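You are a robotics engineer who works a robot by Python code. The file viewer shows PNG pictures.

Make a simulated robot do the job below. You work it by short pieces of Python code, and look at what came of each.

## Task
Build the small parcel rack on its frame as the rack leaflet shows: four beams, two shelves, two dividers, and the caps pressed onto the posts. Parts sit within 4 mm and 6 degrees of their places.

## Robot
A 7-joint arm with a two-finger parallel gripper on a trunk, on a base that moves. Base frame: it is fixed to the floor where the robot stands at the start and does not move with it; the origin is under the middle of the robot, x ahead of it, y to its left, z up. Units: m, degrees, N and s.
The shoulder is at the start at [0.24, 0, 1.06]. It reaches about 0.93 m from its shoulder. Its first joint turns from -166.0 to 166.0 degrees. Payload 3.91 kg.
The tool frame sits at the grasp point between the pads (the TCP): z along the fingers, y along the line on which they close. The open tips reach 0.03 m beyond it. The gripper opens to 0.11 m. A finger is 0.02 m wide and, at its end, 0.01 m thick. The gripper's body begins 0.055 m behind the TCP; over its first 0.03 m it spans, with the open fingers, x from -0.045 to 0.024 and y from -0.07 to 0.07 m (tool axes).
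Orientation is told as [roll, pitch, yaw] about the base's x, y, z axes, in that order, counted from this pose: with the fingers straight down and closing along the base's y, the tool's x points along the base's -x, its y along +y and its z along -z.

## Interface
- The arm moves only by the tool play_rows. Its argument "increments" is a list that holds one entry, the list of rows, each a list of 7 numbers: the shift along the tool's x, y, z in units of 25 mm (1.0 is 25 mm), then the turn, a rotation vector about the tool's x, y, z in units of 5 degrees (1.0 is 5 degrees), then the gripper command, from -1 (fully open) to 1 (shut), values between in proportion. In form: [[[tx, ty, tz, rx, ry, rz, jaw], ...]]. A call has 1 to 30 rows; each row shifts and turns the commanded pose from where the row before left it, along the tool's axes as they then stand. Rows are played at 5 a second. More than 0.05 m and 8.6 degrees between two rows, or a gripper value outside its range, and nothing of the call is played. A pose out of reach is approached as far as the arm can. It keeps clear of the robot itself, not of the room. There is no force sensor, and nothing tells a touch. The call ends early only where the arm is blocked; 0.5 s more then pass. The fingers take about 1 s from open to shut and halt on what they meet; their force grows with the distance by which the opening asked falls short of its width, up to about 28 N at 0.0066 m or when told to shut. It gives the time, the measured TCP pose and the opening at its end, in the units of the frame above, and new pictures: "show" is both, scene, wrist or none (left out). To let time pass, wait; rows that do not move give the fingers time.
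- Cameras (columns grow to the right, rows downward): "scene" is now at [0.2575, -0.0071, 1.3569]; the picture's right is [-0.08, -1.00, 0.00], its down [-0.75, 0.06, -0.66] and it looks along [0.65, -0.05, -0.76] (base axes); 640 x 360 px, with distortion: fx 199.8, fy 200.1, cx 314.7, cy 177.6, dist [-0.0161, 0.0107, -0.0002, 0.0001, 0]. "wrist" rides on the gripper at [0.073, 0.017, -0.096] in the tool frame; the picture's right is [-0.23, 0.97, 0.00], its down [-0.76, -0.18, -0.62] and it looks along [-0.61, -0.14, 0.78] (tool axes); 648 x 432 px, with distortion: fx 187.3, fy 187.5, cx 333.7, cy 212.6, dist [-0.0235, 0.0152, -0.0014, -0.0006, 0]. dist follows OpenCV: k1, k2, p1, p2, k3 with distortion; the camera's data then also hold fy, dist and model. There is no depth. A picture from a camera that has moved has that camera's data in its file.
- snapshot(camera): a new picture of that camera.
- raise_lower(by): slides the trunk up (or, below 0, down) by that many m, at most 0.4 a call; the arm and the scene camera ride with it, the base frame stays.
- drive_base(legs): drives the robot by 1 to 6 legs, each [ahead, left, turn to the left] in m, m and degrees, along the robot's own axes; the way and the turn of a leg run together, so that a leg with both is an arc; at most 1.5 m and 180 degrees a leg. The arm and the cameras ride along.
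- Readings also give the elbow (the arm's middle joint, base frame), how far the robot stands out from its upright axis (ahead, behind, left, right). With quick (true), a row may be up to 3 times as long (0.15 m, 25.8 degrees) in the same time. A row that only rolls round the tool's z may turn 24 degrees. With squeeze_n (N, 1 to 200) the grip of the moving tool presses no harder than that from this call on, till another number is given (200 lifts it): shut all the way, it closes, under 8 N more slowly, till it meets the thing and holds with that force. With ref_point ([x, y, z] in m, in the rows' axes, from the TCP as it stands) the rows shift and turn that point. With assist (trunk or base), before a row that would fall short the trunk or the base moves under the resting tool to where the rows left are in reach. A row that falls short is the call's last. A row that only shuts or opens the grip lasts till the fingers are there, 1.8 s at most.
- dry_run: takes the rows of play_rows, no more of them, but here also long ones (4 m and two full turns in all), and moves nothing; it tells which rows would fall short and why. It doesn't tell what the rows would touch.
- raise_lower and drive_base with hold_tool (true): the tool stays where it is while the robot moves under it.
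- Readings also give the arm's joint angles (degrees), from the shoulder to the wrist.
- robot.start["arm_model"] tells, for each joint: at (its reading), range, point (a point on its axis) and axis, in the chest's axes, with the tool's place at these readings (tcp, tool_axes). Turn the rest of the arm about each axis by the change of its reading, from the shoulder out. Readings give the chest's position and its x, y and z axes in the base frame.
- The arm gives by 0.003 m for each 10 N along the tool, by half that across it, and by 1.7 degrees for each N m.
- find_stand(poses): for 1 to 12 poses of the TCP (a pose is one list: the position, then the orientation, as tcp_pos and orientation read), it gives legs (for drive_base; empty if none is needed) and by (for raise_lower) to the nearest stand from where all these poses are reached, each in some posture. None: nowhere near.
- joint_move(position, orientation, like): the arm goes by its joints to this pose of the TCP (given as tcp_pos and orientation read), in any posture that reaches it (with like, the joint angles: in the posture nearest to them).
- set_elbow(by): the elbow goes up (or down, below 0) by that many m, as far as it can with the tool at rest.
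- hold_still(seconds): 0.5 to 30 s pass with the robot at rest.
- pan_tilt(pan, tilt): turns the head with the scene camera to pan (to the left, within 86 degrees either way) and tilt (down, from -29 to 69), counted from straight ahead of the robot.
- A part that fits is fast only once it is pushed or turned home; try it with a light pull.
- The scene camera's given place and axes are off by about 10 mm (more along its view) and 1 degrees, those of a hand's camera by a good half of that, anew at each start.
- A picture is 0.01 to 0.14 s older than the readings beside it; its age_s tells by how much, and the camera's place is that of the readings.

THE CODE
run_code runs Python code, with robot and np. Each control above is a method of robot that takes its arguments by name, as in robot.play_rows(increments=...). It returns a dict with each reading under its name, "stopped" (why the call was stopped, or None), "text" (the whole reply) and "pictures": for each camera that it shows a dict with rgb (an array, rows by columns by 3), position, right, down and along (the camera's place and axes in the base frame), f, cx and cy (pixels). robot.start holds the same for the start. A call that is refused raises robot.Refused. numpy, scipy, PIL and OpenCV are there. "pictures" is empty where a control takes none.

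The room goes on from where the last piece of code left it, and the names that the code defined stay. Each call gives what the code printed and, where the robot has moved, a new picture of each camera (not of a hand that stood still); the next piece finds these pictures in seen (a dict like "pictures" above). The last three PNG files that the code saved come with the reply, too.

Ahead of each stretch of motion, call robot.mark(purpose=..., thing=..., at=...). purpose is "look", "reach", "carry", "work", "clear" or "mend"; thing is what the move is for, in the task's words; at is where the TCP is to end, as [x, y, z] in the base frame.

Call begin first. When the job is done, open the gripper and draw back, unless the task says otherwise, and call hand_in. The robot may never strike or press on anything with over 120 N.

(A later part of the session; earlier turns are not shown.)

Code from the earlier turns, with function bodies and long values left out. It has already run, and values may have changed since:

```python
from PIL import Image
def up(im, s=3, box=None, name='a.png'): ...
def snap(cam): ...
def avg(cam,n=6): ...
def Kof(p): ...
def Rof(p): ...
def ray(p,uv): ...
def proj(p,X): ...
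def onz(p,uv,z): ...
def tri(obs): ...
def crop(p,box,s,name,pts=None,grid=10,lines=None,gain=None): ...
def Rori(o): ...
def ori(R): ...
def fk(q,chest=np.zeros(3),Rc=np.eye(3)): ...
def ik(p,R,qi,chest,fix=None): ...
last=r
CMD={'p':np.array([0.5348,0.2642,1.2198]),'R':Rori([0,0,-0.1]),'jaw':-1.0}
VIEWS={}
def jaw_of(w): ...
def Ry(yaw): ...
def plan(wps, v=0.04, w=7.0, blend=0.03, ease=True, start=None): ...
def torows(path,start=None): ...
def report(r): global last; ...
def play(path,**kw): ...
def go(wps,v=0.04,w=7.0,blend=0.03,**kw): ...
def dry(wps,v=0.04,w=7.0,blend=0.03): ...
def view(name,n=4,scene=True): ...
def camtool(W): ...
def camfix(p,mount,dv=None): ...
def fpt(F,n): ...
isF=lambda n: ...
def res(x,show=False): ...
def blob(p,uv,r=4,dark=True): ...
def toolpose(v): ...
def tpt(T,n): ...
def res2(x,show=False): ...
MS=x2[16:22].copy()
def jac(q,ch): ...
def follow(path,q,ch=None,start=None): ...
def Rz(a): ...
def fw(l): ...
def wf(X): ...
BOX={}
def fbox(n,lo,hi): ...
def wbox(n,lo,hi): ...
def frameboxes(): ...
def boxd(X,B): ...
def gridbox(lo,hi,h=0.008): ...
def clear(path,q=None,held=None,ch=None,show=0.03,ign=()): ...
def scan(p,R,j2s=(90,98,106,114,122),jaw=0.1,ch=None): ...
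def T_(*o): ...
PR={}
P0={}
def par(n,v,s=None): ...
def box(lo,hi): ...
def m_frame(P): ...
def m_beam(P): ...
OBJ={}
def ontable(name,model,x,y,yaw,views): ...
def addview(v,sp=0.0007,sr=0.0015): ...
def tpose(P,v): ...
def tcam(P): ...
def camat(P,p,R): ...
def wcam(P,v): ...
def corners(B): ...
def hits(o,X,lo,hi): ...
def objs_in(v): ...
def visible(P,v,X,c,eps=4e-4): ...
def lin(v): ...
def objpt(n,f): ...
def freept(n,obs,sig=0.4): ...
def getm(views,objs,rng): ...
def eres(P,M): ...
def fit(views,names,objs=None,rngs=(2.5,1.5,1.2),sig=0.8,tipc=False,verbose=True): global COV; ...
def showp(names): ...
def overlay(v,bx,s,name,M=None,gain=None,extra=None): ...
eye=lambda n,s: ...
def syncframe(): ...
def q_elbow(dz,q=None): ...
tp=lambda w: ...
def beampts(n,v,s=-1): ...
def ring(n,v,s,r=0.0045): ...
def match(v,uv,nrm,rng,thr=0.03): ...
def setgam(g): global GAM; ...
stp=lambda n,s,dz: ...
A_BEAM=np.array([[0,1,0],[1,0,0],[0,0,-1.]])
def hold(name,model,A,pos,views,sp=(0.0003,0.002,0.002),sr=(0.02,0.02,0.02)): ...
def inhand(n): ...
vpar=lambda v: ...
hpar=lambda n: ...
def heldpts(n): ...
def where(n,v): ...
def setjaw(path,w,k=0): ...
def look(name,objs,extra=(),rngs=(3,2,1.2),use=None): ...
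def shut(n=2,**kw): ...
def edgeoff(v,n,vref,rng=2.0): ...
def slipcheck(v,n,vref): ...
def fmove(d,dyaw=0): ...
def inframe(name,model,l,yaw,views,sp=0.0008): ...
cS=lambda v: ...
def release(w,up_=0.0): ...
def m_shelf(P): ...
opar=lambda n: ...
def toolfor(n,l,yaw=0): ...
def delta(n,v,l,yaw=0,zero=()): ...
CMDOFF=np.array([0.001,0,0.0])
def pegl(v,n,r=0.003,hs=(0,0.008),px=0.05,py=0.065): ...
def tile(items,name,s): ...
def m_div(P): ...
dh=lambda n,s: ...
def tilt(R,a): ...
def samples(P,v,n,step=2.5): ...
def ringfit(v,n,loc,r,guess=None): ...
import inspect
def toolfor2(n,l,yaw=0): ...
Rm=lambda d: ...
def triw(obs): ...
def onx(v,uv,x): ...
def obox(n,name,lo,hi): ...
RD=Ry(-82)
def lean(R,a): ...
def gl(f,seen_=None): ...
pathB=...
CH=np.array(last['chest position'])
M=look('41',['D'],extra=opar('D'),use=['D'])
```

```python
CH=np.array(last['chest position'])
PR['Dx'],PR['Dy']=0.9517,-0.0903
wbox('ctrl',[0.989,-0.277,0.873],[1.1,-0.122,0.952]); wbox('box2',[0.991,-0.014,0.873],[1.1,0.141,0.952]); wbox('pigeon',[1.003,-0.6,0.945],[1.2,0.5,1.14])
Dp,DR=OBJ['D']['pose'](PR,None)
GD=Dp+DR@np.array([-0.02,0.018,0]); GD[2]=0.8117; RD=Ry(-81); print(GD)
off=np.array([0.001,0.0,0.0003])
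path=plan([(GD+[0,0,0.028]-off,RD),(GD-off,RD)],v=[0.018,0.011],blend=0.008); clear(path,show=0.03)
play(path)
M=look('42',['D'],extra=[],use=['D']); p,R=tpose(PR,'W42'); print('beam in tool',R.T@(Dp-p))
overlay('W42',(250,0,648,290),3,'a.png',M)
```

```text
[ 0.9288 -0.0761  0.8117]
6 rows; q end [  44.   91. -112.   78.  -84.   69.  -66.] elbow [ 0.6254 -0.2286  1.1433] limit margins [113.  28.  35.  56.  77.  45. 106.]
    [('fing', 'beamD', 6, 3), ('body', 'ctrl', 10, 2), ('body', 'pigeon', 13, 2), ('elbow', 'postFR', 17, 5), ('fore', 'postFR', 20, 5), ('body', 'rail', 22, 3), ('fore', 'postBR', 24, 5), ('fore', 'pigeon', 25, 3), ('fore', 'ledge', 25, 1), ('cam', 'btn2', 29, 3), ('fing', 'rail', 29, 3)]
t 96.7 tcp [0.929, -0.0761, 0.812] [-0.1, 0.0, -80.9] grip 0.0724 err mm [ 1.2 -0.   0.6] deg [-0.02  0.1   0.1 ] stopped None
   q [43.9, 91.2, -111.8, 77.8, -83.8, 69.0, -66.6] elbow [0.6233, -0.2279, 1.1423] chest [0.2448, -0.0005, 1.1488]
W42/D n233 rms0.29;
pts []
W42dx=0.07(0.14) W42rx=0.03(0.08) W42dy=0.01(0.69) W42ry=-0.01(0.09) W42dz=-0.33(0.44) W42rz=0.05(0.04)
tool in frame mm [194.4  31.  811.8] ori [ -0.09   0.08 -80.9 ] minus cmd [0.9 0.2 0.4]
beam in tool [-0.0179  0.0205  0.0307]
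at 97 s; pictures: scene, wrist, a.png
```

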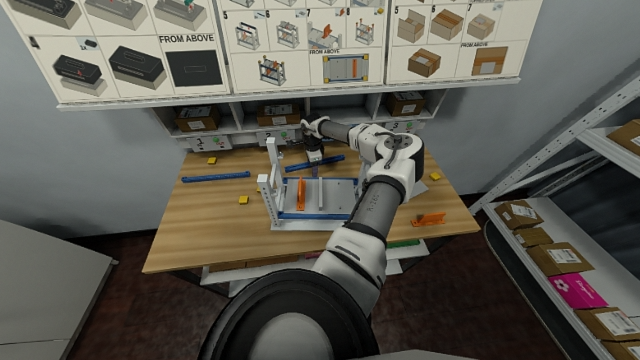

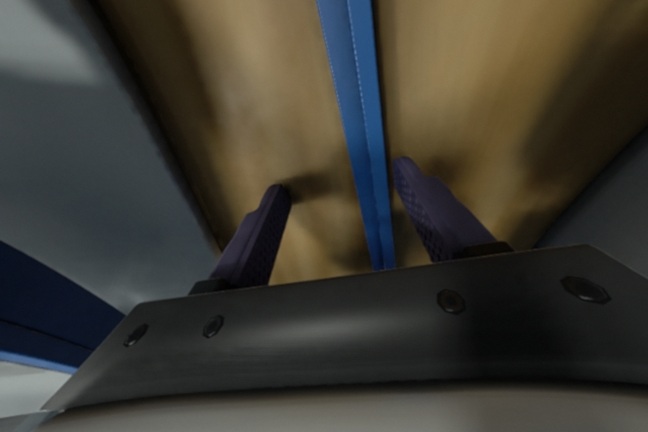

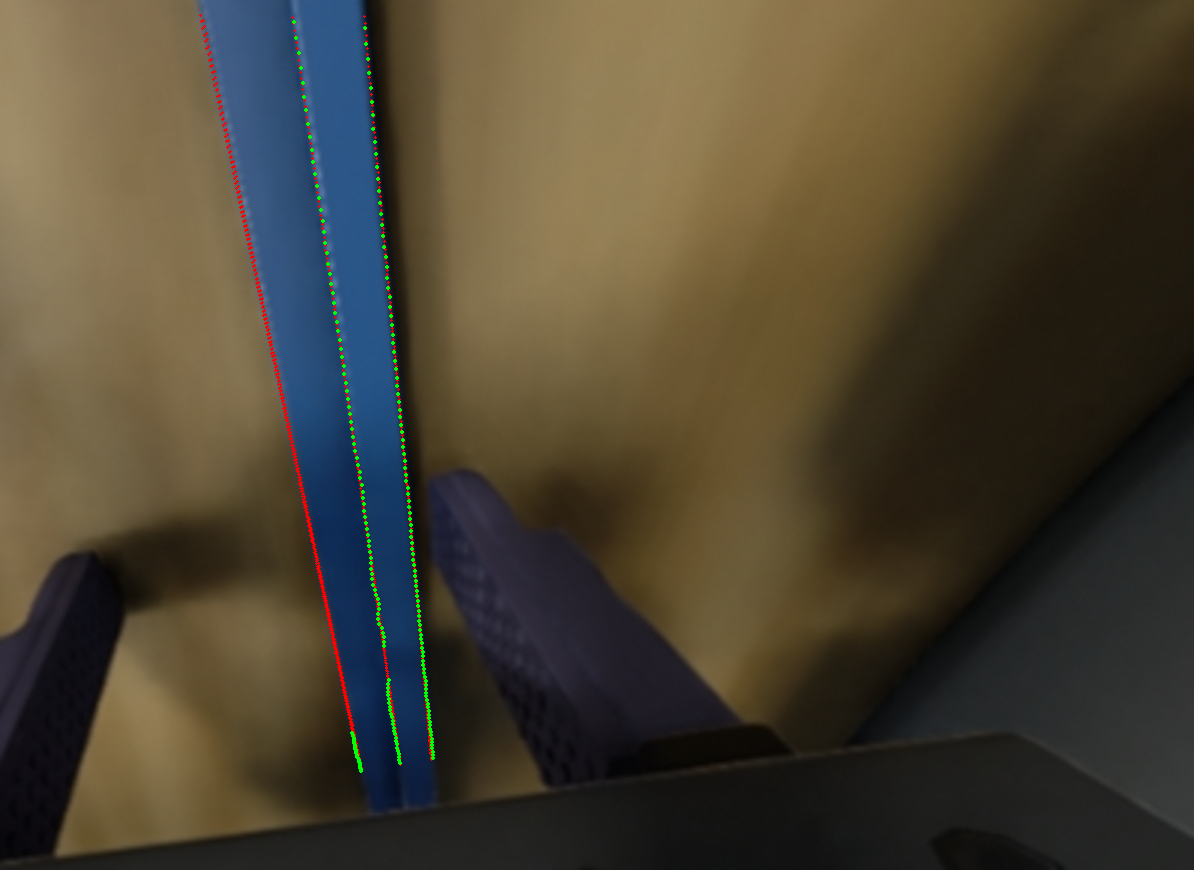

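```python
p42,R42=tpose(PR,'W42')
shut(3)
view('43'); 
print(last['grip_width']); assert 0.0155<last['grip_width']<0.0195
del BOX['beamD']
robot.mark(purpose='carry',thing='upper rear beam',at=fw([0.07,0.018,1.024]).round(4).tolist())
go([(CMD['p']+[0,0,0.012],None),(CMD['p']+[-0.022,-0.001,0.04],None)],v=[0.008,0.014],blend=0.008)
assert 0.0155<last['grip_width']<0.0195
hold('HD',m_beam,A_BEAM,[-0.018,0,0.0307],[],sp=(0.002,0.0007,0.0007),sr=(0.01,0.02,0.01)); print(A_BEAM)
M=look('44',['HD'],extra=hpar('HD'),use=['HD'])
overlay('W44',(220,0,460,290),3.5,'a.png',M)
```

```text
t 98.1 tcp [0.9291, -0.0759, 0.8122] [-0.1, 0.0, -80.8] grip 0.0173 err mm [1.3 0.2 0.8] deg [-0.02  0.1   0.2 ] stopped None
   q [43.9, 91.2, -111.8, 77.8, -83.8, 69.0, -66.7] elbow [0.6233, -0.2279, 1.1423] chest [0.2448, -0.0004, 1.1488]
0.0173
t 99.6 tcp [0.9074, -0.0768, 0.8525] [0.0, 0.0, -80.8] grip 0.0173 err mm [1.6 0.3 1.1] deg [0.  0.  0.2] stopped None
   q [48.1, 95.6, -110.0, 85.9, -82.5, 70.6, -63.6] elbow [0.6106, -0.2473, 1.174] chest [0.2449, -0.0004, 1.1488]
[[ 0.  1.  0.]
 [ 1.  0.  0.]
 [ 0.  0. -1.]]
W44/HD n181 rms0.28;
pts []
W44dx=0.00(0.70) W44rx=0.00(0.09) W44dy=-0.00(0.70) W44ry=0.00(0.09) W44dz=0.00(0.70) W44rz=-0.00(0.09) HDx=-17.87(2.00) HDy=0.38(0.19) HDz=31.90(0.59) HDrx=-1.13(0.45) HDry=0.79(0.66) HDrz=0.10(0.13)
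tool in frame mm [173.   27.1 852.9] ori [ -0.01   0.03 -80.9 ] minus cmd [ 1.2 -0.   1.5]
at 100 s; pictures: scene, wrist, a.png
```

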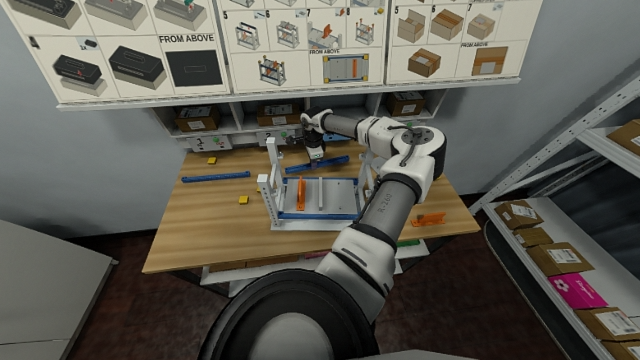

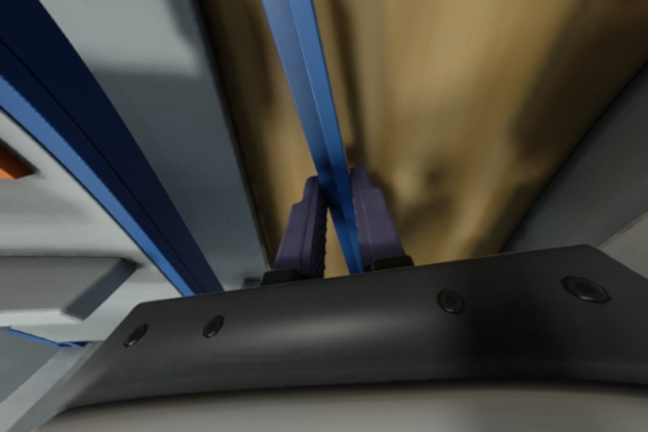

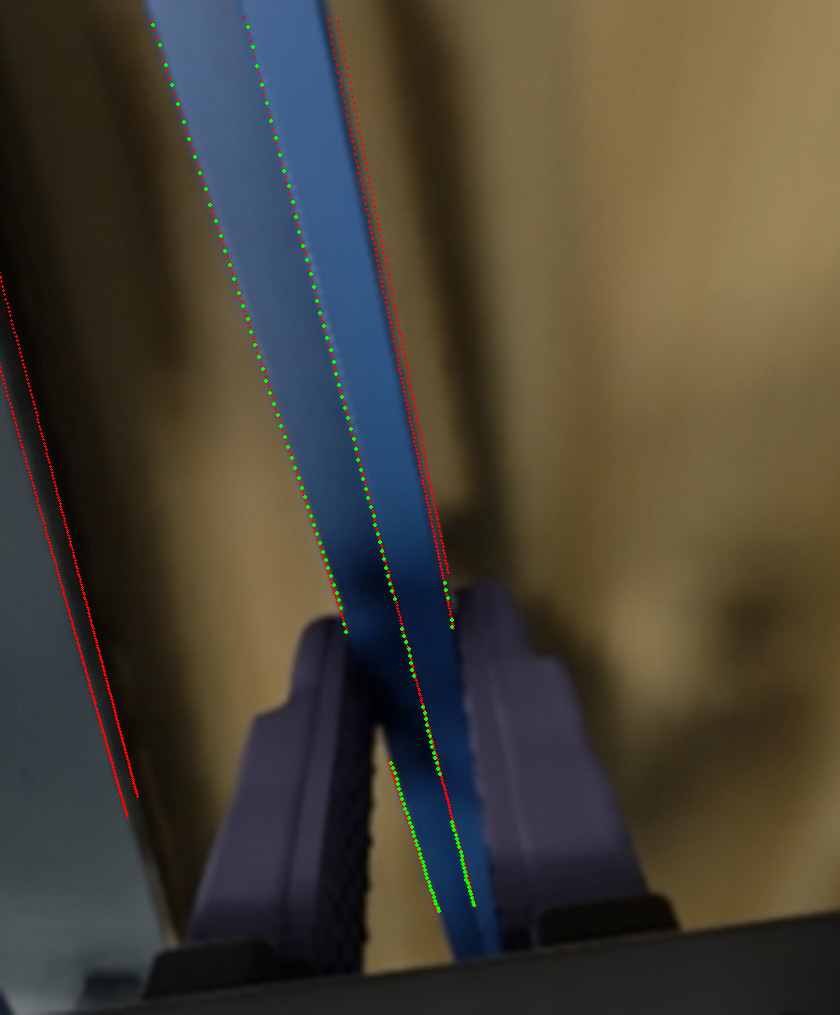

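```python
addview('W43'); OBJ['HD']['views'].append('W43')
slipcheck('W44','HD','W43')
ims=[]
for v in ('S42','S43','S44'):
    crop(VIEWS[v],(276,146,356,182),14,'t.png',grid=10); ims.append(np.array(Image.open('t.png')))
Image.fromarray(np.vstack(ims)).save('a.png')
for v in ('S42','S43','S44'): print(VIEWS[v]['position'],VIEWS[v]['along'])
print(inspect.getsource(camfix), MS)
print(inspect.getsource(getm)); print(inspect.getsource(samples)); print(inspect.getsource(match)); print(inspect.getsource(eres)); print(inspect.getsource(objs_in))
```

```text
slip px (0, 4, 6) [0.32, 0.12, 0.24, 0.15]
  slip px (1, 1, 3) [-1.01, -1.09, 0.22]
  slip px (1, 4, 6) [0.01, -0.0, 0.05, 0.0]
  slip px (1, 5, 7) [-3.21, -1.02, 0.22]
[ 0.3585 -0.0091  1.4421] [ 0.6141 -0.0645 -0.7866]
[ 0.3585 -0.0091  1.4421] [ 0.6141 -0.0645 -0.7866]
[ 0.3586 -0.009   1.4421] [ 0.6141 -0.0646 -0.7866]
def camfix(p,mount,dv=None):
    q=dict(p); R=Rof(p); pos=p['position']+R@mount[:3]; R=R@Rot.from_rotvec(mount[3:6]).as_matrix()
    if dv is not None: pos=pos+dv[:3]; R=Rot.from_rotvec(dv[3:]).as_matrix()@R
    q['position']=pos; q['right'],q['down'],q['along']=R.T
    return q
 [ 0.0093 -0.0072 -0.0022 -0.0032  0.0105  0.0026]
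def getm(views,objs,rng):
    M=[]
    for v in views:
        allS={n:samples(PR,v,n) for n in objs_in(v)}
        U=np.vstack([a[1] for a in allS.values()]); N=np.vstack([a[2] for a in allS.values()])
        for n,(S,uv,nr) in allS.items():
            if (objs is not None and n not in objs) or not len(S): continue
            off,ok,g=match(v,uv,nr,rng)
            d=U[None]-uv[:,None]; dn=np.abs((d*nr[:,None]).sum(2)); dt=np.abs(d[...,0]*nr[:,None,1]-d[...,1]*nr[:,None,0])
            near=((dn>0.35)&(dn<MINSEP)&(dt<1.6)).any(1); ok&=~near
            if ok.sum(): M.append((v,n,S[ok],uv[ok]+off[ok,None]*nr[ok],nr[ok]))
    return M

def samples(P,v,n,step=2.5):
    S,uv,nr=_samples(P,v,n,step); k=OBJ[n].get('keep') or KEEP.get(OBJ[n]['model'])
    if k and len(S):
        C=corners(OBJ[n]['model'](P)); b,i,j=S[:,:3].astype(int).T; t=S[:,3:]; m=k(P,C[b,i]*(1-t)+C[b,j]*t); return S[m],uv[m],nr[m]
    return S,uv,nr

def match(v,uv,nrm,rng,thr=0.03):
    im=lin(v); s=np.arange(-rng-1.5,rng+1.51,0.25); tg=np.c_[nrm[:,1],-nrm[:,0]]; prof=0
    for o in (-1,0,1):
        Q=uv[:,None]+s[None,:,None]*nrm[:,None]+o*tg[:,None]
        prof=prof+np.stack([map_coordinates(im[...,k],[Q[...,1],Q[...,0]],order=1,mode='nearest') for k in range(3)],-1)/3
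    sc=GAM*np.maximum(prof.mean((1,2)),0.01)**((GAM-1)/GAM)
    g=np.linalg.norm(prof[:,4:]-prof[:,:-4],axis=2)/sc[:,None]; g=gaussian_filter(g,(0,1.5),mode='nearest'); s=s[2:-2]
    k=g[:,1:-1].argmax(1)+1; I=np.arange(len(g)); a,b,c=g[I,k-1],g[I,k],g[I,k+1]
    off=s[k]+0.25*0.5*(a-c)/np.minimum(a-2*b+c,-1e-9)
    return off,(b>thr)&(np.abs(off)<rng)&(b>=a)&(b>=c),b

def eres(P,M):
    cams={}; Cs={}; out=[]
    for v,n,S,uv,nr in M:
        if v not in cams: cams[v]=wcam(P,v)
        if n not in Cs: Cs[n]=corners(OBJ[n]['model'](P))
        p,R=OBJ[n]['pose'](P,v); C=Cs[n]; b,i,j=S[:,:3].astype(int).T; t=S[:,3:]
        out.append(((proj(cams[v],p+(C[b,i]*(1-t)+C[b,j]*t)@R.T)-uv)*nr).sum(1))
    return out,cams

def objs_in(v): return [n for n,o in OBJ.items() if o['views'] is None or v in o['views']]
at 100 s; pictures: t.png, a.png
```

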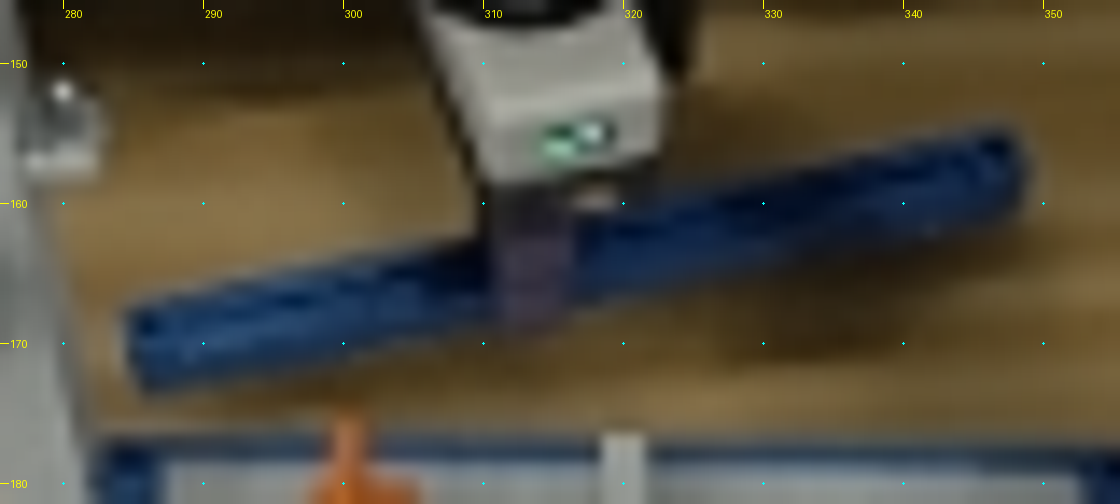

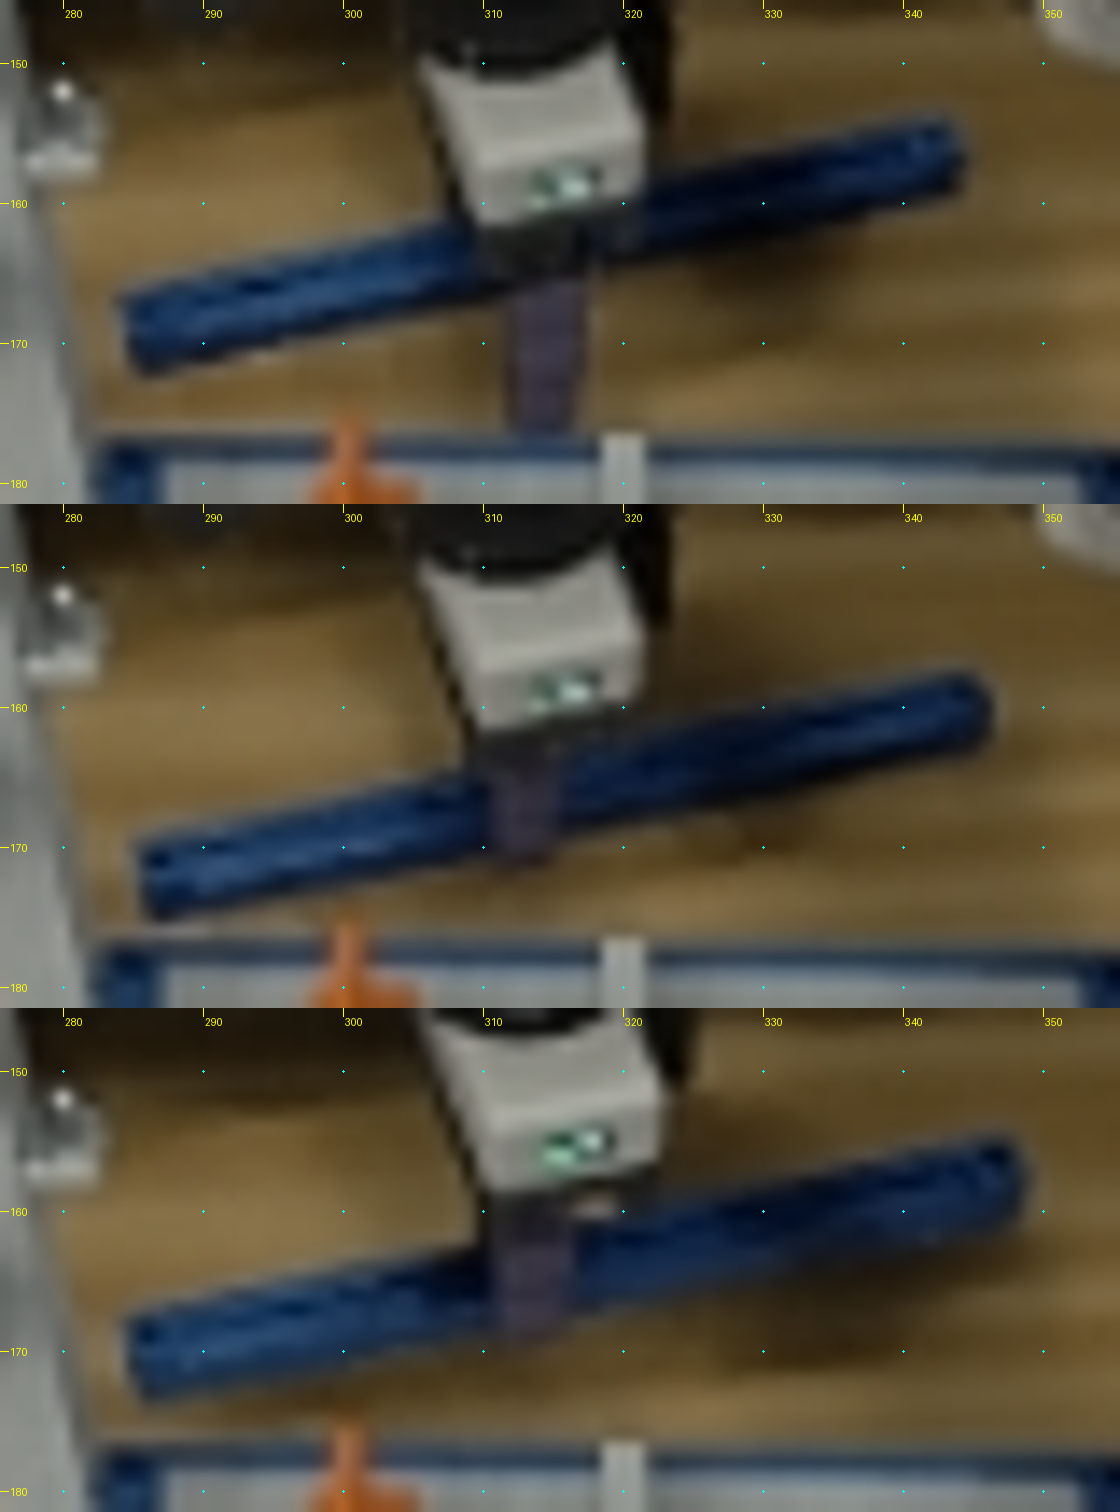

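```python
from scipy.spatial import ConvexHull
def endoff(sv,p,R,cam=None,rng=1.5,show=None):
    c=cS(sv) if cam is None else cam; L,W,H=PR['BL']/2,PR['BW']/2,PR['BH']; out=[]; lines=[]
    C=np.array([[sx*W,sy*L,z] for sx in(1,-1) for sy in(1,-1) for z in(0,H)]); U=proj(c,p+C@R.T); hv=ConvexHull(U).vertices; lines.append(U[np.r_[hv,hv[0]]])
    for sy in (1,-1):
        e0=proj(c,p+np.array([[0,sy*L,H/2],[0,sy*(L+0.001),H/2]])@R.T); dpx=e0[1]-e0[0]; uv=[];nr=[]
        for i,j in zip(hv,np.roll(hv,-1)):
            if np.sign(C[i,1])==sy and np.sign(C[j,1])==sy:
                t=U[j]-U[i]; n=np.array([t[1],-t[0]])/np.linalg.norm(t); n=n*np.sign(n@dpx)
                if abs(n@dpx)/np.linalg.norm(dpx)>0.6:
                    for s in np.linspace(.3,.7,3): uv.append(U[i]+s*t); nr.append(n)
        uv=np.array(uv);nr=np.array(nr); off,ok,g=match(sv,uv,nr,rng); out.append(sy*np.median((off/(nr@dpx))[ok]) if ok.any() else np.nan)
    print(sv,'end offsets along obj +y (mm): +end %.2f  -end %.2f  mean %.2f'%(out[0],out[1],np.mean(out))); return out,lines
PR['HDry']=0;PR['HDrx']=0;PR['HDy']=0;PR['HDz']=0.0307;PR['HDx']=-0.0179
for sv in ('S40','S41','S42'): endoff(sv,Dp,DR)
for v in ('43','44'): endoff('S'+v,*OBJ['HD']['pose'](PR,'W'+v))
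print([ (k,v) for k,v in PR.items() if k.startswith('HD')])
for v in ('43','44','19','20','11','12'):
    S,uv,nr,o1,k1=edgeoff('W'+v,'HD','W43')
    print(v,{key:np.round([np.median((o1*np.sign(nr[:,0]))[m&(uv[:,1]>=a)&(uv[:,1]<a+70)]) for a in range(0,280,70) if (m&(uv[:,1]>=a)&(uv[:,1]<a+70)).sum()>2],2).tolist() for key in sorted({tuple(s[:3].astype(int).tolist()) for s in S}) for m in [(S[:,:3]==key).all(1)&k1]})
```

```text
S40 end offsets along obj +y (mm): +end -1.02  -end -0.17  mean -0.59
S41 end offsets along obj +y (mm): +end -0.81  -end -0.70  mean -0.76
S42 end offsets along obj +y (mm): +end -0.84  -end -0.48  mean -0.66
S43 end offsets along obj +y (mm): +end -2.03  -end -1.71  mean -1.87
S44 end offsets along obj +y (mm): +end -0.92  -end -0.28  mean -0.60
[('HDx', -0.0179), ('HDrx', 0), ('HDy', 0), ('HDry', 0), ('HDz', 0.0307), ('HDrz', 0.0018006804258837536)]
43 {(0, 4, 6): [-0.06, 0.18, 0.39, 0.76], (1, 1, 3): [-0.1, 0.03, 0.28], (1, 4, 6): [0.07, -0.07, -0.12, -0.13], (1, 5, 7): [1.47, 1.29, 0.45]}
44 {(0, 4, 6): [0.28, 0.31, 0.72, 0.98], (1, 1, 3): [-1.5, -0.85, 0.51], (1, 4, 6): [0.07, -0.07, -0.11, -0.13], (1, 5, 7): [-1.86, -1.37, 0.2]}
19 {(0, 4, 6): [-0.89], (1, 1, 3): [0.2, 0.35, 0.45], (1, 4, 6): [1.38, 1.26, 0.91, -1.53], (1, 5, 7): [1.76, 1.71, 1.46]}
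20 {(0, 4, 6): [-0.81], (1, 1, 3): [-0.8, -0.5, 0.59], (1, 4, 6): [1.55, 1.2, 0.73, -1.55], (1, 5, 7): [0.75, 0.77, 1.48]}
11 {(0, 4, 6): [-0.04, 0.0, 0.25, 0.2], (1, 1, 3): [0.55, -1.57, 0.06], (1, 4, 6): [0.44, 0.25, -0.19, -0.49], (1, 5, 7): [0.63, -0.28, 1.0]}
12 {(0, 4, 6): [-0.01, 0.06, 0.32, 0.27], (1, 1, 3): [0.79, -1.79, 0.5], (1, 4, 6): [0.37, 0.23, -0.28, -0.52], (1, 5, 7): [-0.57, 1.33]}
at 100 s; pictures: none, as the robot has not moved
```

```python
PR['HDx']=-0.0184; P0['HDx']=-0.0184; PR['HDrz']=0.001
pt,Rt=toolfor2('HD',[0.07,0.0003,0.993],0); print(wf(pt),ori(Rt)); lt=wf(pt)
wps=[(fw([0.135,lt[1],0.885]),lean(Rz(np.radians(4))@Rt,16)),(fw([0.118,lt[1],0.95]),lean(Rt,20)),(fw([0.112,lt[1],1.10]),lean(Rt,12)),(fw([0.07,lt[1],1.105]),Rt),(fw([lt[0],lt[1],1.092])-CMDOFF,Rt)]
path=plan(wps,v=[0.025,0.03,0.03,0.02,0.01],w=6,blend=[0.03,0.03,0.02,0.008])
qs=follow(path,last['joint angles'],CH); print(np.array([np.r_[k,q[1],fk(q,CH)[2][3],p] for k,(q,(p,_,_)) in enumerate(zip(qs,path))])[::2])
qe=clear(path,held=heldpts('HD'),show=0.035)
```

```text
[0.07   0.0187 1.0237] [  0.       0.     -97.0272]
[[  0.      96.7386   0.5983  -0.2566   1.1793   0.8997  -0.0777   0.8569]
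 [  2.     100.5515   0.5626  -0.2841   1.2034   0.8777  -0.0798   0.8783]
 [  4.     105.0858   0.531   -0.2988   1.2336   0.8586  -0.0796   0.9225]
 [  6.     109.7204   0.513   -0.2988   1.2652   0.8502  -0.0786   0.9812]
 [  8.     113.5104   0.5065  -0.2911   1.2911   0.8478  -0.0783   1.0406]
 [ 10.     116.7803   0.5058  -0.28     1.3125   0.8413  -0.0775   1.095 ]
 [ 12.     117.9936   0.5076  -0.2747   1.3195   0.8079  -0.0733   1.104 ]
 [ 14.     117.4166   0.5056  -0.2781   1.3159   0.8028  -0.0728   1.092 ]]
15 rows; q end [ 66. 117. -88. 107. -63.  84. -43.] elbow [ 0.5056 -0.2781  1.3159] limit margins [ 97.   6.  37.  32.  67.  29. 113.]
    [('body', 'ledge', 2, 9), ('held', 'postBL', 6, 14), ('held', 'postBR', 6, 14), ('body', 'leaf', 12, 10), ('cam', 'upbrBL', 13, 4), ('cam', 'ledge', 14, 9), ('fore', 'ledge', 22, 0), ('cam', 'leaf', 24, 9), ('cam', 'postBL', 28, 6), ('held', 'upbrBL', 28, 7), ('held', 'upbrBR', 29, 7), ('wrist', 'ledge', 29, 1), ('body', 'ribL', 31, 2), ('body', 'ctrl', 31, 0), ('body', 'divL', 31, 3)]
at 100 s; pictures: none, as the robot has not moved
```

```python
wps=[(fw([0.135,0.008,0.885]),lean(Rz(np.radians(4))@Rt,16)),(fw([0.108,0.004,0.95]),lean(Rt,22)),(fw([0.098,0.012,1.112]),lean(Rt,24)),(fw([0.07,lt[1],1.112]),lean(Rt,8)),(fw([lt[0],lt[1],1.093])-CMDOFF,Rt)]
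path=plan(wps,v=[0.025,0.03,0.03,0.02,0.01],w=6,blend=[0.03,0.03,0.015,0.01])
qs=follow(path,last['joint angles'],CH); print(np.array([np.r_[k,q[1],fk(q,CH)[2][3],p] for k,(q,(p,_,_)) in enumerate(zip(qs,path))])[::2])
qe=clear(path,held=heldpts('HD'),show=0.035)
qe=clear(path[:-3],held=heldpts('HD'),show=0.025)
```

```text
[[  0.      96.6943   0.598   -0.257    1.179    0.8998  -0.0793   0.8566]
 [  2.     100.3457   0.5601  -0.2862   1.2021   0.8775  -0.0873   0.877 ]
 [  4.     104.5853   0.5221  -0.3051   1.23     0.8543  -0.0917   0.9153]
 [  6.     109.1675   0.4929  -0.3107   1.2613   0.8389  -0.0909   0.9697]
 [  8.     113.1099   0.4772  -0.3068   1.2884   0.8355  -0.0878   1.0262]
 [ 10.     116.418    0.4633  -0.3012   1.3112   0.8324  -0.0846   1.0828]
 [ 12.     118.5915   0.4686  -0.2911   1.325    0.8183  -0.0782   1.112 ]
 [ 14.     118.8274   0.4887  -0.2816   1.3252   0.8041  -0.073    1.1066]
 [ 16.     117.8862   0.5049  -0.277    1.3184   0.8028  -0.0728   1.093 ]]
17 rows; q end [ 66. 118. -88. 107. -63.  84. -44.] elbow [ 0.5049 -0.277   1.3184] limit margins [ 89.   5.  37.  28.  66.  31. 112.]
    [('held', 'postBL', 7, 16), ('held', 'postBR', 7, 16), ('held', 'upbrBL', 18, 7), ('cam', 'upbrBL', 19, 4), ('held', 'upbrBR', 20, 7), ('fore', 'ledge', 22, 0), ('body', 'ledge', 29, 9), ('wrist', 'ledge', 29, 1), ('body', 'ribL', 30, 2), ('body', 'ctrl', 31, 0)]
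14 rows; q end [ 71. 119. -83. 112. -68.  77. -41.] elbow [ 0.478  -0.2859  1.3266] limit margins [ 89.   5.  37.  28.  66.  38. 112.]
    [('held', 'postBR', 17, 10), ('held', 'upbrBL', 18, 7), ('held', 'postBL', 18, 9), ('cam', 'upbrBL', 19, 4), ('held', 'upbrBR', 20, 7), ('fore', 'ledge', 22, 0)]
at 100 s; pictures: none, as the robot has not moved
```

```python
robot.mark(purpose='carry',thing='upper rear beam',at=pt.round(4).tolist())
play(path)
assert last['grip_width']>0.015
OBJ['LV']['views']=[]
M=look('45',['HD','LS','LB','LF','LV'],use=['frame','LS','LB','LF'])
slipcheck('W45','HD','W44'); where('HD','W45')
overlay('W45',(0,0,648,300),2,'a.png',M)
o,ln=endoff('S45',*OBJ['HD']['pose'](PR,'W45'))
crop(VIEWS['S45'],(250,105,400,185),8,'b.png',grid=10,lines=ln)
```

```text
t 103.4 tcp [0.8039, -0.074, 1.0929] [0.0, -0.1, -97.0] grip 0.0176 err mm [ 1.1 -1.2 -0.1] deg [-0.1   0.01  0.03] stopped None
   q [65.4, 109.7, -82.0, 106.4, -68.9, 91.8, -40.4] elbow [0.514, -0.2942, 1.277] chest [0.2445, -0.0004, 1.1495]
W45/frame n458 rms0.47; W45/LB n100 rms0.20; W45/LF n66 rms0.14; W45/LS n69 rms0.31;
pts []
W45dx=0.12(0.27) W45rx=0.04(0.04) W45dy=0.42(0.19) W45ry=0.13(0.05) W45dz=-0.04(0.17) W45rz=-0.05(0.04)
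tool in frame mm [  69.6   18.2 1093.4] ori [ -0.11  -0.06 -97.  ] minus cmd [ 0.6 -0.5  0.4]
  slip px (0, 4, 6) [-0.06, 0.02, -0.07, -0.07]
  slip px (1, 1, 3) [-0.07, -0.75]
  slip px (1, 4, 6) [0.02, 0.04, -0.03, 0.08]
  slip px (1, 5, 7) [-0.1, -0.13, -0.1]
HD W45 in frame mm [  69.6   -0.3 1062.7] deg [-0.06  0.11  0.03]
S45 end offsets along obj +y (mm): +end -0.91  -end -2.01  mean -1.46
at 103 s; pictures: scene, wrist, a.png, b.png
```

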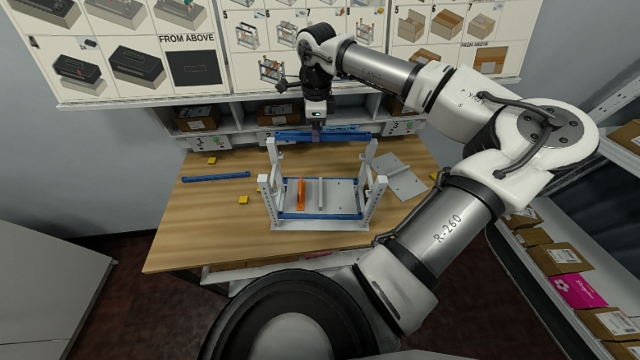

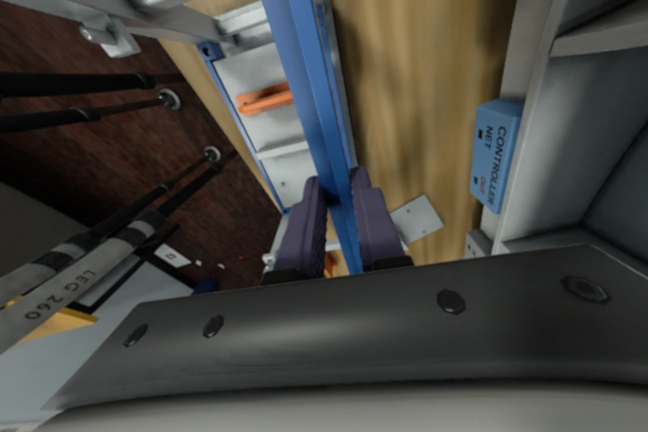

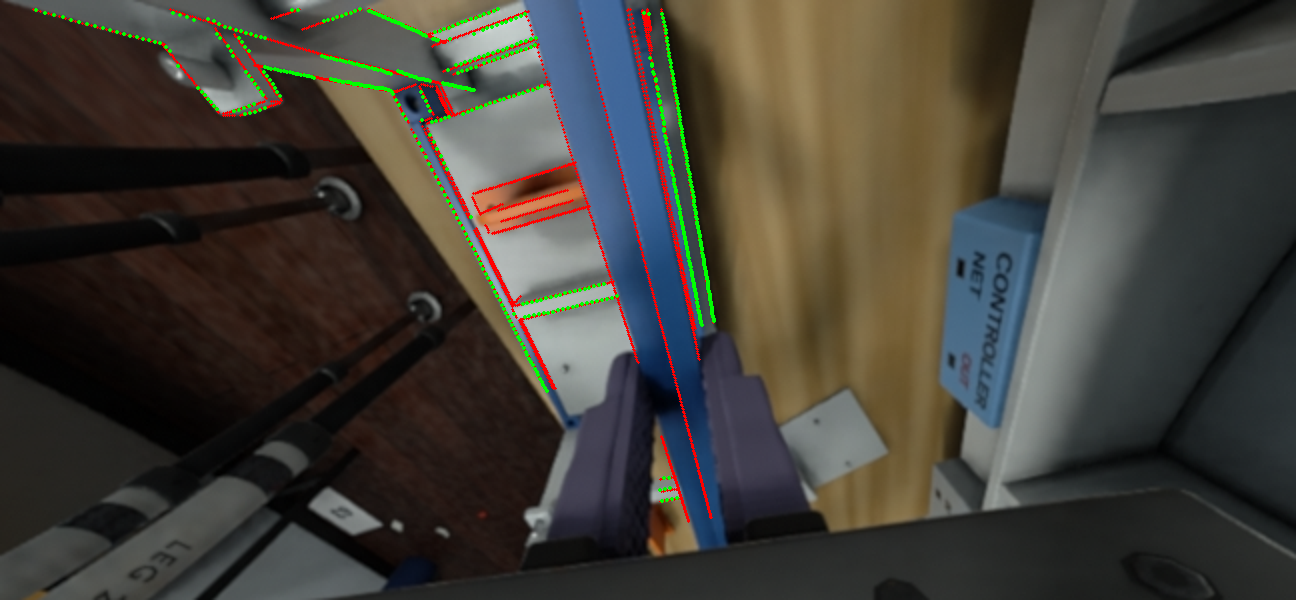

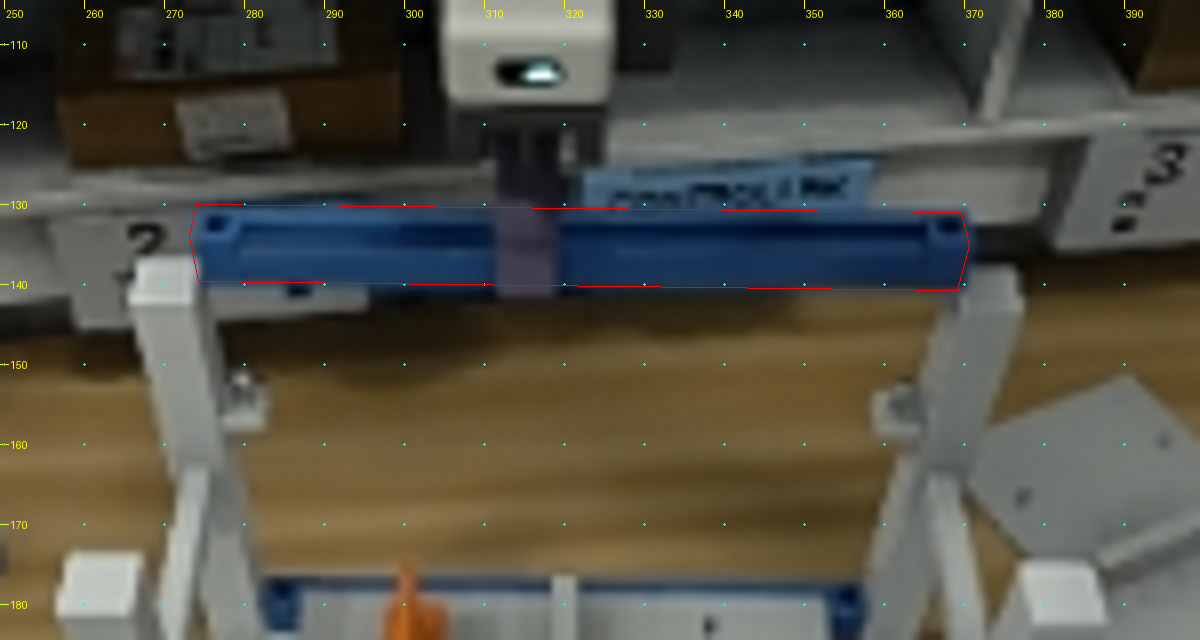

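```python
def postoff(sv,cam=None,sxs=(1,),zs=(0.975,1.05)):
    c=cS(sv) if cam is None else cam; res={}
    for sx in sxs:
        for sy in (1,-1):
            o=[]
            w=PR['w']/2; C=np.array([[sx*PR['b']+a*w,sy*PR['a']+b*w] for a in(1,-1) for b in(1,-1)])
            u=proj(c,np.array([fw([*k,1.03]) for k in C]))[:,0]
            for k in (C[u.argmin()],C[u.argmax()]):
                Z=np.linspace(1.02,1.051,8); U=proj(c,np.array([fw([*k,z]) for z in Z])); t=U[-1]-U[0]; n=np.array([t[1],-t[0]])/np.linalg.norm(t)
                dp=proj(c,fw([k[0],k[1]+0.001,1.035]))[0]-proj(c,fw([*k,1.035]))[0]
                off,ok,g=match(sv,U,np.tile(n,(len(U),1)),1.5,thr=0.01); o.append((round(float(np.median(off[ok])/(n@dp)),2) if ok.any() else np.nan,int(ok.sum())))
            res[(sx,sy)]=o
    print(sv,res); return res
postoff('S45',sxs=(1,-1))
c=cS('S45'); pB,RB=OBJ['HD']['pose'](PR,'W45')
# blob centres: post tops and beam eyes
im=VIEWS['S45']['rgb'].astype(float)
def cen(im,uv,r,sign):
    g=im.mean(2); x0,y0=int(round(uv[0])),int(round(uv[1])); a=sign*g[y0-r:y0+r+1,x0-r:x0+r+1]; w=np.clip(a-(a.max()+np.median(a))/2,0,None); Y,X=np.mgrid[-r:r+1,-r:r+1]; return np.array([x0+(w*X).sum()/w.sum(),y0+(w*Y).sum()/w.sum()])
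for sy in (1,-1):
    u=proj(c,pB+RB@[0,sy*PR['Beye'],PR['BH']])[0]; m=cen(im[...,2:3],u,2,-1); print('eye',sy,np.round(u,2),np.round(m-u,2))
print('px per mm',proj(c,fw([.07,.001,1.07]))-proj(c,fw([.07,0,1.07])))
pl=[proj(c,np.array([fw([PR['b']+a*PR['w']/2,sy*PR['a']+b*PR['w']/2,z]) for a,b,z in [(1,1,1.054),(1,-1,1.054),(-1,-1,1.054),(-1,1,1.054),(1,1,1.054),(-1,1,1.054),(-1,1,.97),(-1,-1,.97),(-1,-1,1.054)]])) for sy in (1,-1)]
crop(VIEWS['S45'],(262,126,292,162),22,'t.png',grid=0,lines=ln+pl); a=np.array(Image.open('t.png'))
crop(VIEWS['S45'],(353,126,383,162),22,'t.png',grid=0,lines=ln+pl); Image.fromarray(np.hstack([a,np.array(Image.open('t.png'))])).save('t.png')
```

```text
S45 {(1, 1): [(0.18, 8), (2.79, 2)], (1, -1): [(-0.99, 4), (-0.64, 8)], (-1, 1): [(-0.0, 8), (0.83, 5)], (-1, -1): [(-1.31, 7), (-0.8, 7)]}
eye 1 [276.32 132.05] [ 0.2 -0.6]
eye -1 [367.52 133.07] [ 0.85 -0.34]
px per mm [[-0.3494 -0.0043]]
at 103 s; pictures: t.png
```

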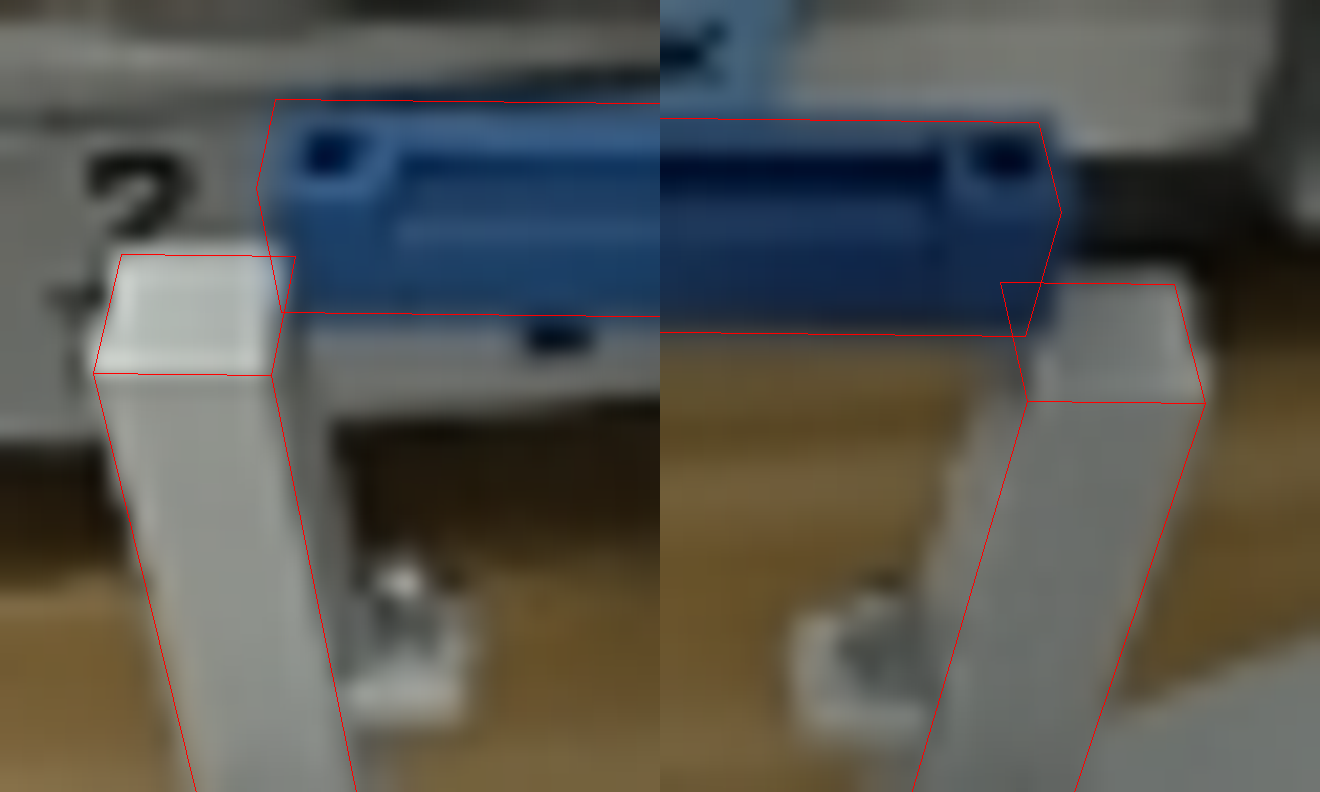

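```python
PR['HDx']=-0.0192; P0['HDx']=-0.0192
go([fmove([0.0004,0.0014,-0.004]),fmove([0.0004,0.0014,-0.049])],v=[0.004,0.011],blend=0)
def chk(name,n):
    M=look(name,[n,'LS','LB','LF','LV'],use=['frame','LS','LB','LF']); where(n,'W'+name)
    o,ln=endoff('S'+name,*OBJ[n]['pose'](PR,'W'+name)); postoff('S'+name,sxs=(1,-1)); return M,ln
M,ln=chk('46','HD'); slipcheck('W46','HD','W44')
c=cS('S46'); pB,RB=OBJ['HD']['pose'](PR,'W46'); im=VIEWS['S46']['rgb'].astype(float)
for sy in (1,-1):
    u=proj(c,pB+RB@[0,sy*PR['Beye'],PR['BH']])[0]; m=cen(im[...,2:3],u,2,-1); print('eye',sy,np.round(u,2),np.round(m-u,2))
crop(VIEWS['S46'],(262,132,292,168),22,'t.png',grid=0); a=np.array(Image.open('t.png'))
crop(VIEWS['S46'],(353,132,383,168),22,'t.png',grid=0); Image.fromarray(np.hstack([a,np.array(Image.open('t.png'))])).save('t.png')
```

```text
t 105.1 tcp [0.8045, -0.0709, 1.0438] [0.1, -0.1, -97.0] grip 0.0176 err mm [ 1.1  0.6 -0.2] deg [-0.11 -0.09  0.03] stopped None
   q [64.8, 106.5, -86.6, 109.0, -73.5, 87.7, -38.8] elbow [0.5216, -0.2971, 1.2532] chest [0.2445, -0.0004, 1.1495]
W46/frame n427 rms0.45; W46/LB n93 rms0.27; W46/LF n66 rms0.26; W46/LS n84 rms0.37;
pts []
W46dx=0.48(0.23) W46rx=-0.02(0.03) W46dy=1.06(0.15) W46ry=0.18(0.06) W46dz=-0.67(0.12) W46rz=-0.07(0.04)
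tool in frame mm [  70.5   21.4 1043.4] ori [ -0.    -0.11 -96.98] minus cmd [ 1.2  1.2 -0.6]
HD W46 in frame mm [  70.5    2.1 1012.7] deg [-0.11  0.    0.05]
S46 end offsets along obj +y (mm): +end 0.99  -end -2.74  mean -0.87
S46 {(1, 1): [(0.17, 8), (2.38, 2)], (1, -1): [(-1.49, 8), (-0.65, 8)], (-1, 1): [(0.19, 8), (0.9, 5)], (-1, -1): [(-1.26, 7), (-0.9, 7)]}
  slip px (0, 4, 6) [-0.11, 0.03, -0.09, -0.02]
  slip px (1, 1, 3) [-0.01, -1.09]
  slip px (1, 4, 6) [0.09, 0.07, -0.05, 0.08]
  slip px (1, 5, 7) [-0.05, -0.09, -0.15]
eye 1 [277.94 145.12] [-0.61 -0.07]
eye -1 [363.11 145.99] [ 0.65 -0.6 ]
at 105 s; pictures: scene, wrist, t.png
```

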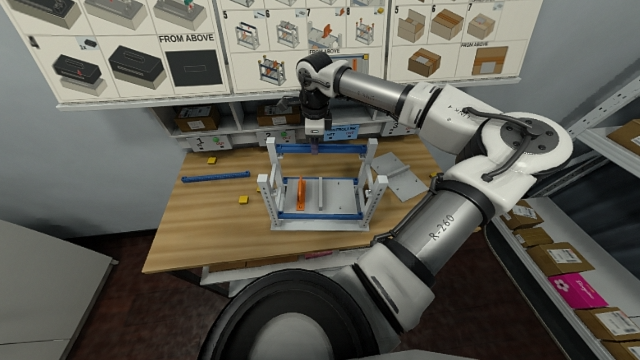

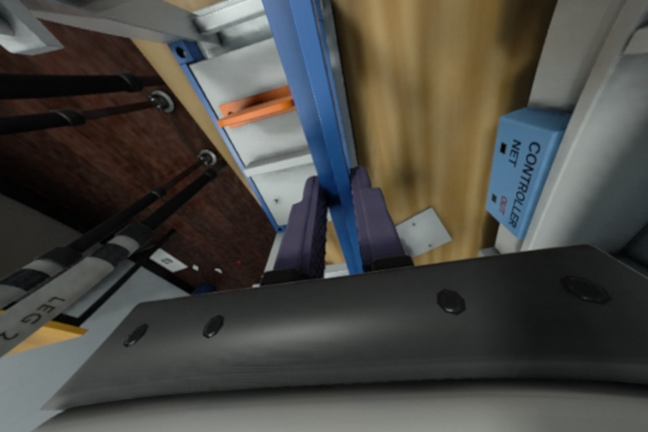

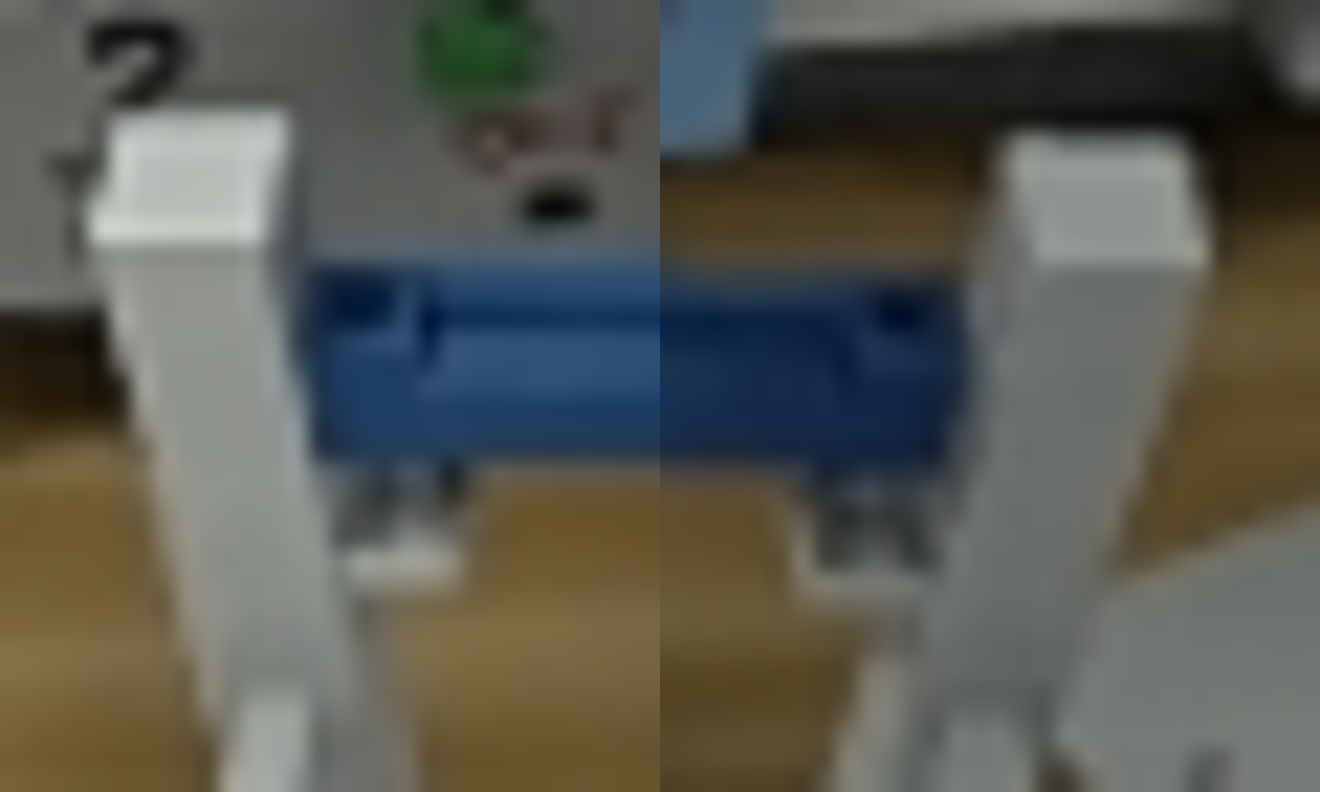

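```python
go([fmove([-0.0003,-0.001,-0.003])],v=0.003)
M,ln=chk('47','HD')
```

```text
t 106.0 tcp [0.8043, -0.0727, 1.0412] [0.0, -0.1, -97.0] grip 0.0176 err mm [ 1.4 -0.3  0.2] deg [-0.1   0.01  0.03] stopped None
   q [65.0, 106.2, -86.9, 109.2, -73.8, 87.5, -38.8] elbow [0.5219, -0.2988, 1.2483] chest [0.2445, -0.0004, 1.1495]
W47/frame n416 rms0.47; W47/LB n97 rms0.28; W47/LF n68 rms0.27; W47/LS n81 rms0.39;
pts []
W47dx=0.30(0.22) W47rx=-0.03(0.03) W47dy=1.02(0.15) W47ry=0.18(0.06) W47dz=-0.74(0.12) W47rz=-0.03(0.04)
tool in frame mm [  70.2   20.  1040.2] ori [ -0.09  -0.12 -96.98] minus cmd [ 1.3  0.9 -0.8]
HD W47 in frame mm [  70.2    0.8 1009.6] deg [-0.12  0.09  0.05]
S47 end offsets along obj +y (mm): +end 2.23  -end -2.60  mean -0.19
S47 {(1, 1): [(0.15, 8), (2.15, 2)], (1, -1): [(-1.5, 8), (-0.66, 8)], (-1, 1): [(0.16, 7), (0.89, 5)], (-1, -1): [(-1.37, 7), (-0.87, 8)]}
at 106 s; pictures: scene, wrist
```

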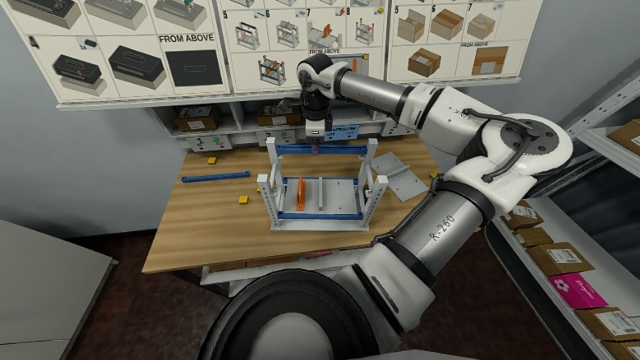

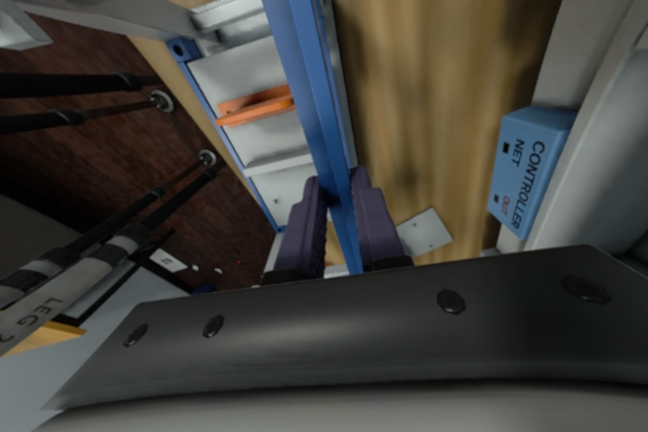

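```python
go([fmove([0,-0.0002,-0.0185])],v=0.0045)
M,ln=chk('48','HD'); slipcheck('W48','HD','W47')
crop(VIEWS['S48'],(262,132,292,168),22,'t.png',grid=0); a=np.array(Image.open('t.png'))
crop(VIEWS['S48'],(353,132,383,168),22,'t.png',grid=0); Image.fromarray(np.hstack([a,np.array(Image.open('t.png'))])).save('t.png')
```

```text
t 107.3 tcp [0.8049, -0.0718, 1.0262] [0.1, 0.1, -97.0] grip 0.0174 err mm [2.  0.8 3.7] deg [ 0.09 -0.11  0.03] stopped None
   q [64.8, 105.2, -88.4, 109.7, -75.3, 86.3, -38.5] elbow [0.5235, -0.3012, 1.2444] chest [0.2442, -0.0004, 1.1497]
W48/frame n376 rms0.47; W48/LB n85 rms0.29; W48/LF n71 rms0.28; W48/LS n93 rms0.48;
pts []
W48dx=0.05(0.23) W48rx=-0.02(0.05) W48dy=1.08(0.19) W48ry=0.21(0.06) W48dz=0.46(0.21) W48rz=0.01(0.04)
tool in frame mm [  70.4   20.8 1025.4] ori [ -0.04   0.01 -96.98] minus cmd [1.6 1.9 2.9]
HD W48 in frame mm [ 70.4   1.6 994.7] deg [0.01 0.04 0.05]
S48 end offsets along obj +y (mm): +end 1.32  -end -2.33  mean -0.50
S48 {(1, 1): [(0.37, 8), (2.28, 2)], (1, -1): [(-0.99, 8), (-0.76, 8)], (-1, 1): [(0.2, 8), (0.98, 5)], (-1, -1): [(-0.88, 7), (-0.5, 7)]}
  slip px (0, 4, 6) [-0.0, -0.0, -0.06, -0.01]
  slip px (1, 1, 3) [-0.03, -0.04]
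  slip px (1, 4, 6) [0.04, 0.04, -0.02, 0.02]
  slip px (1, 5, 7) [0.03, -0.01, -0.05]
at 107 s; pictures: scene, wrist, t.png
```

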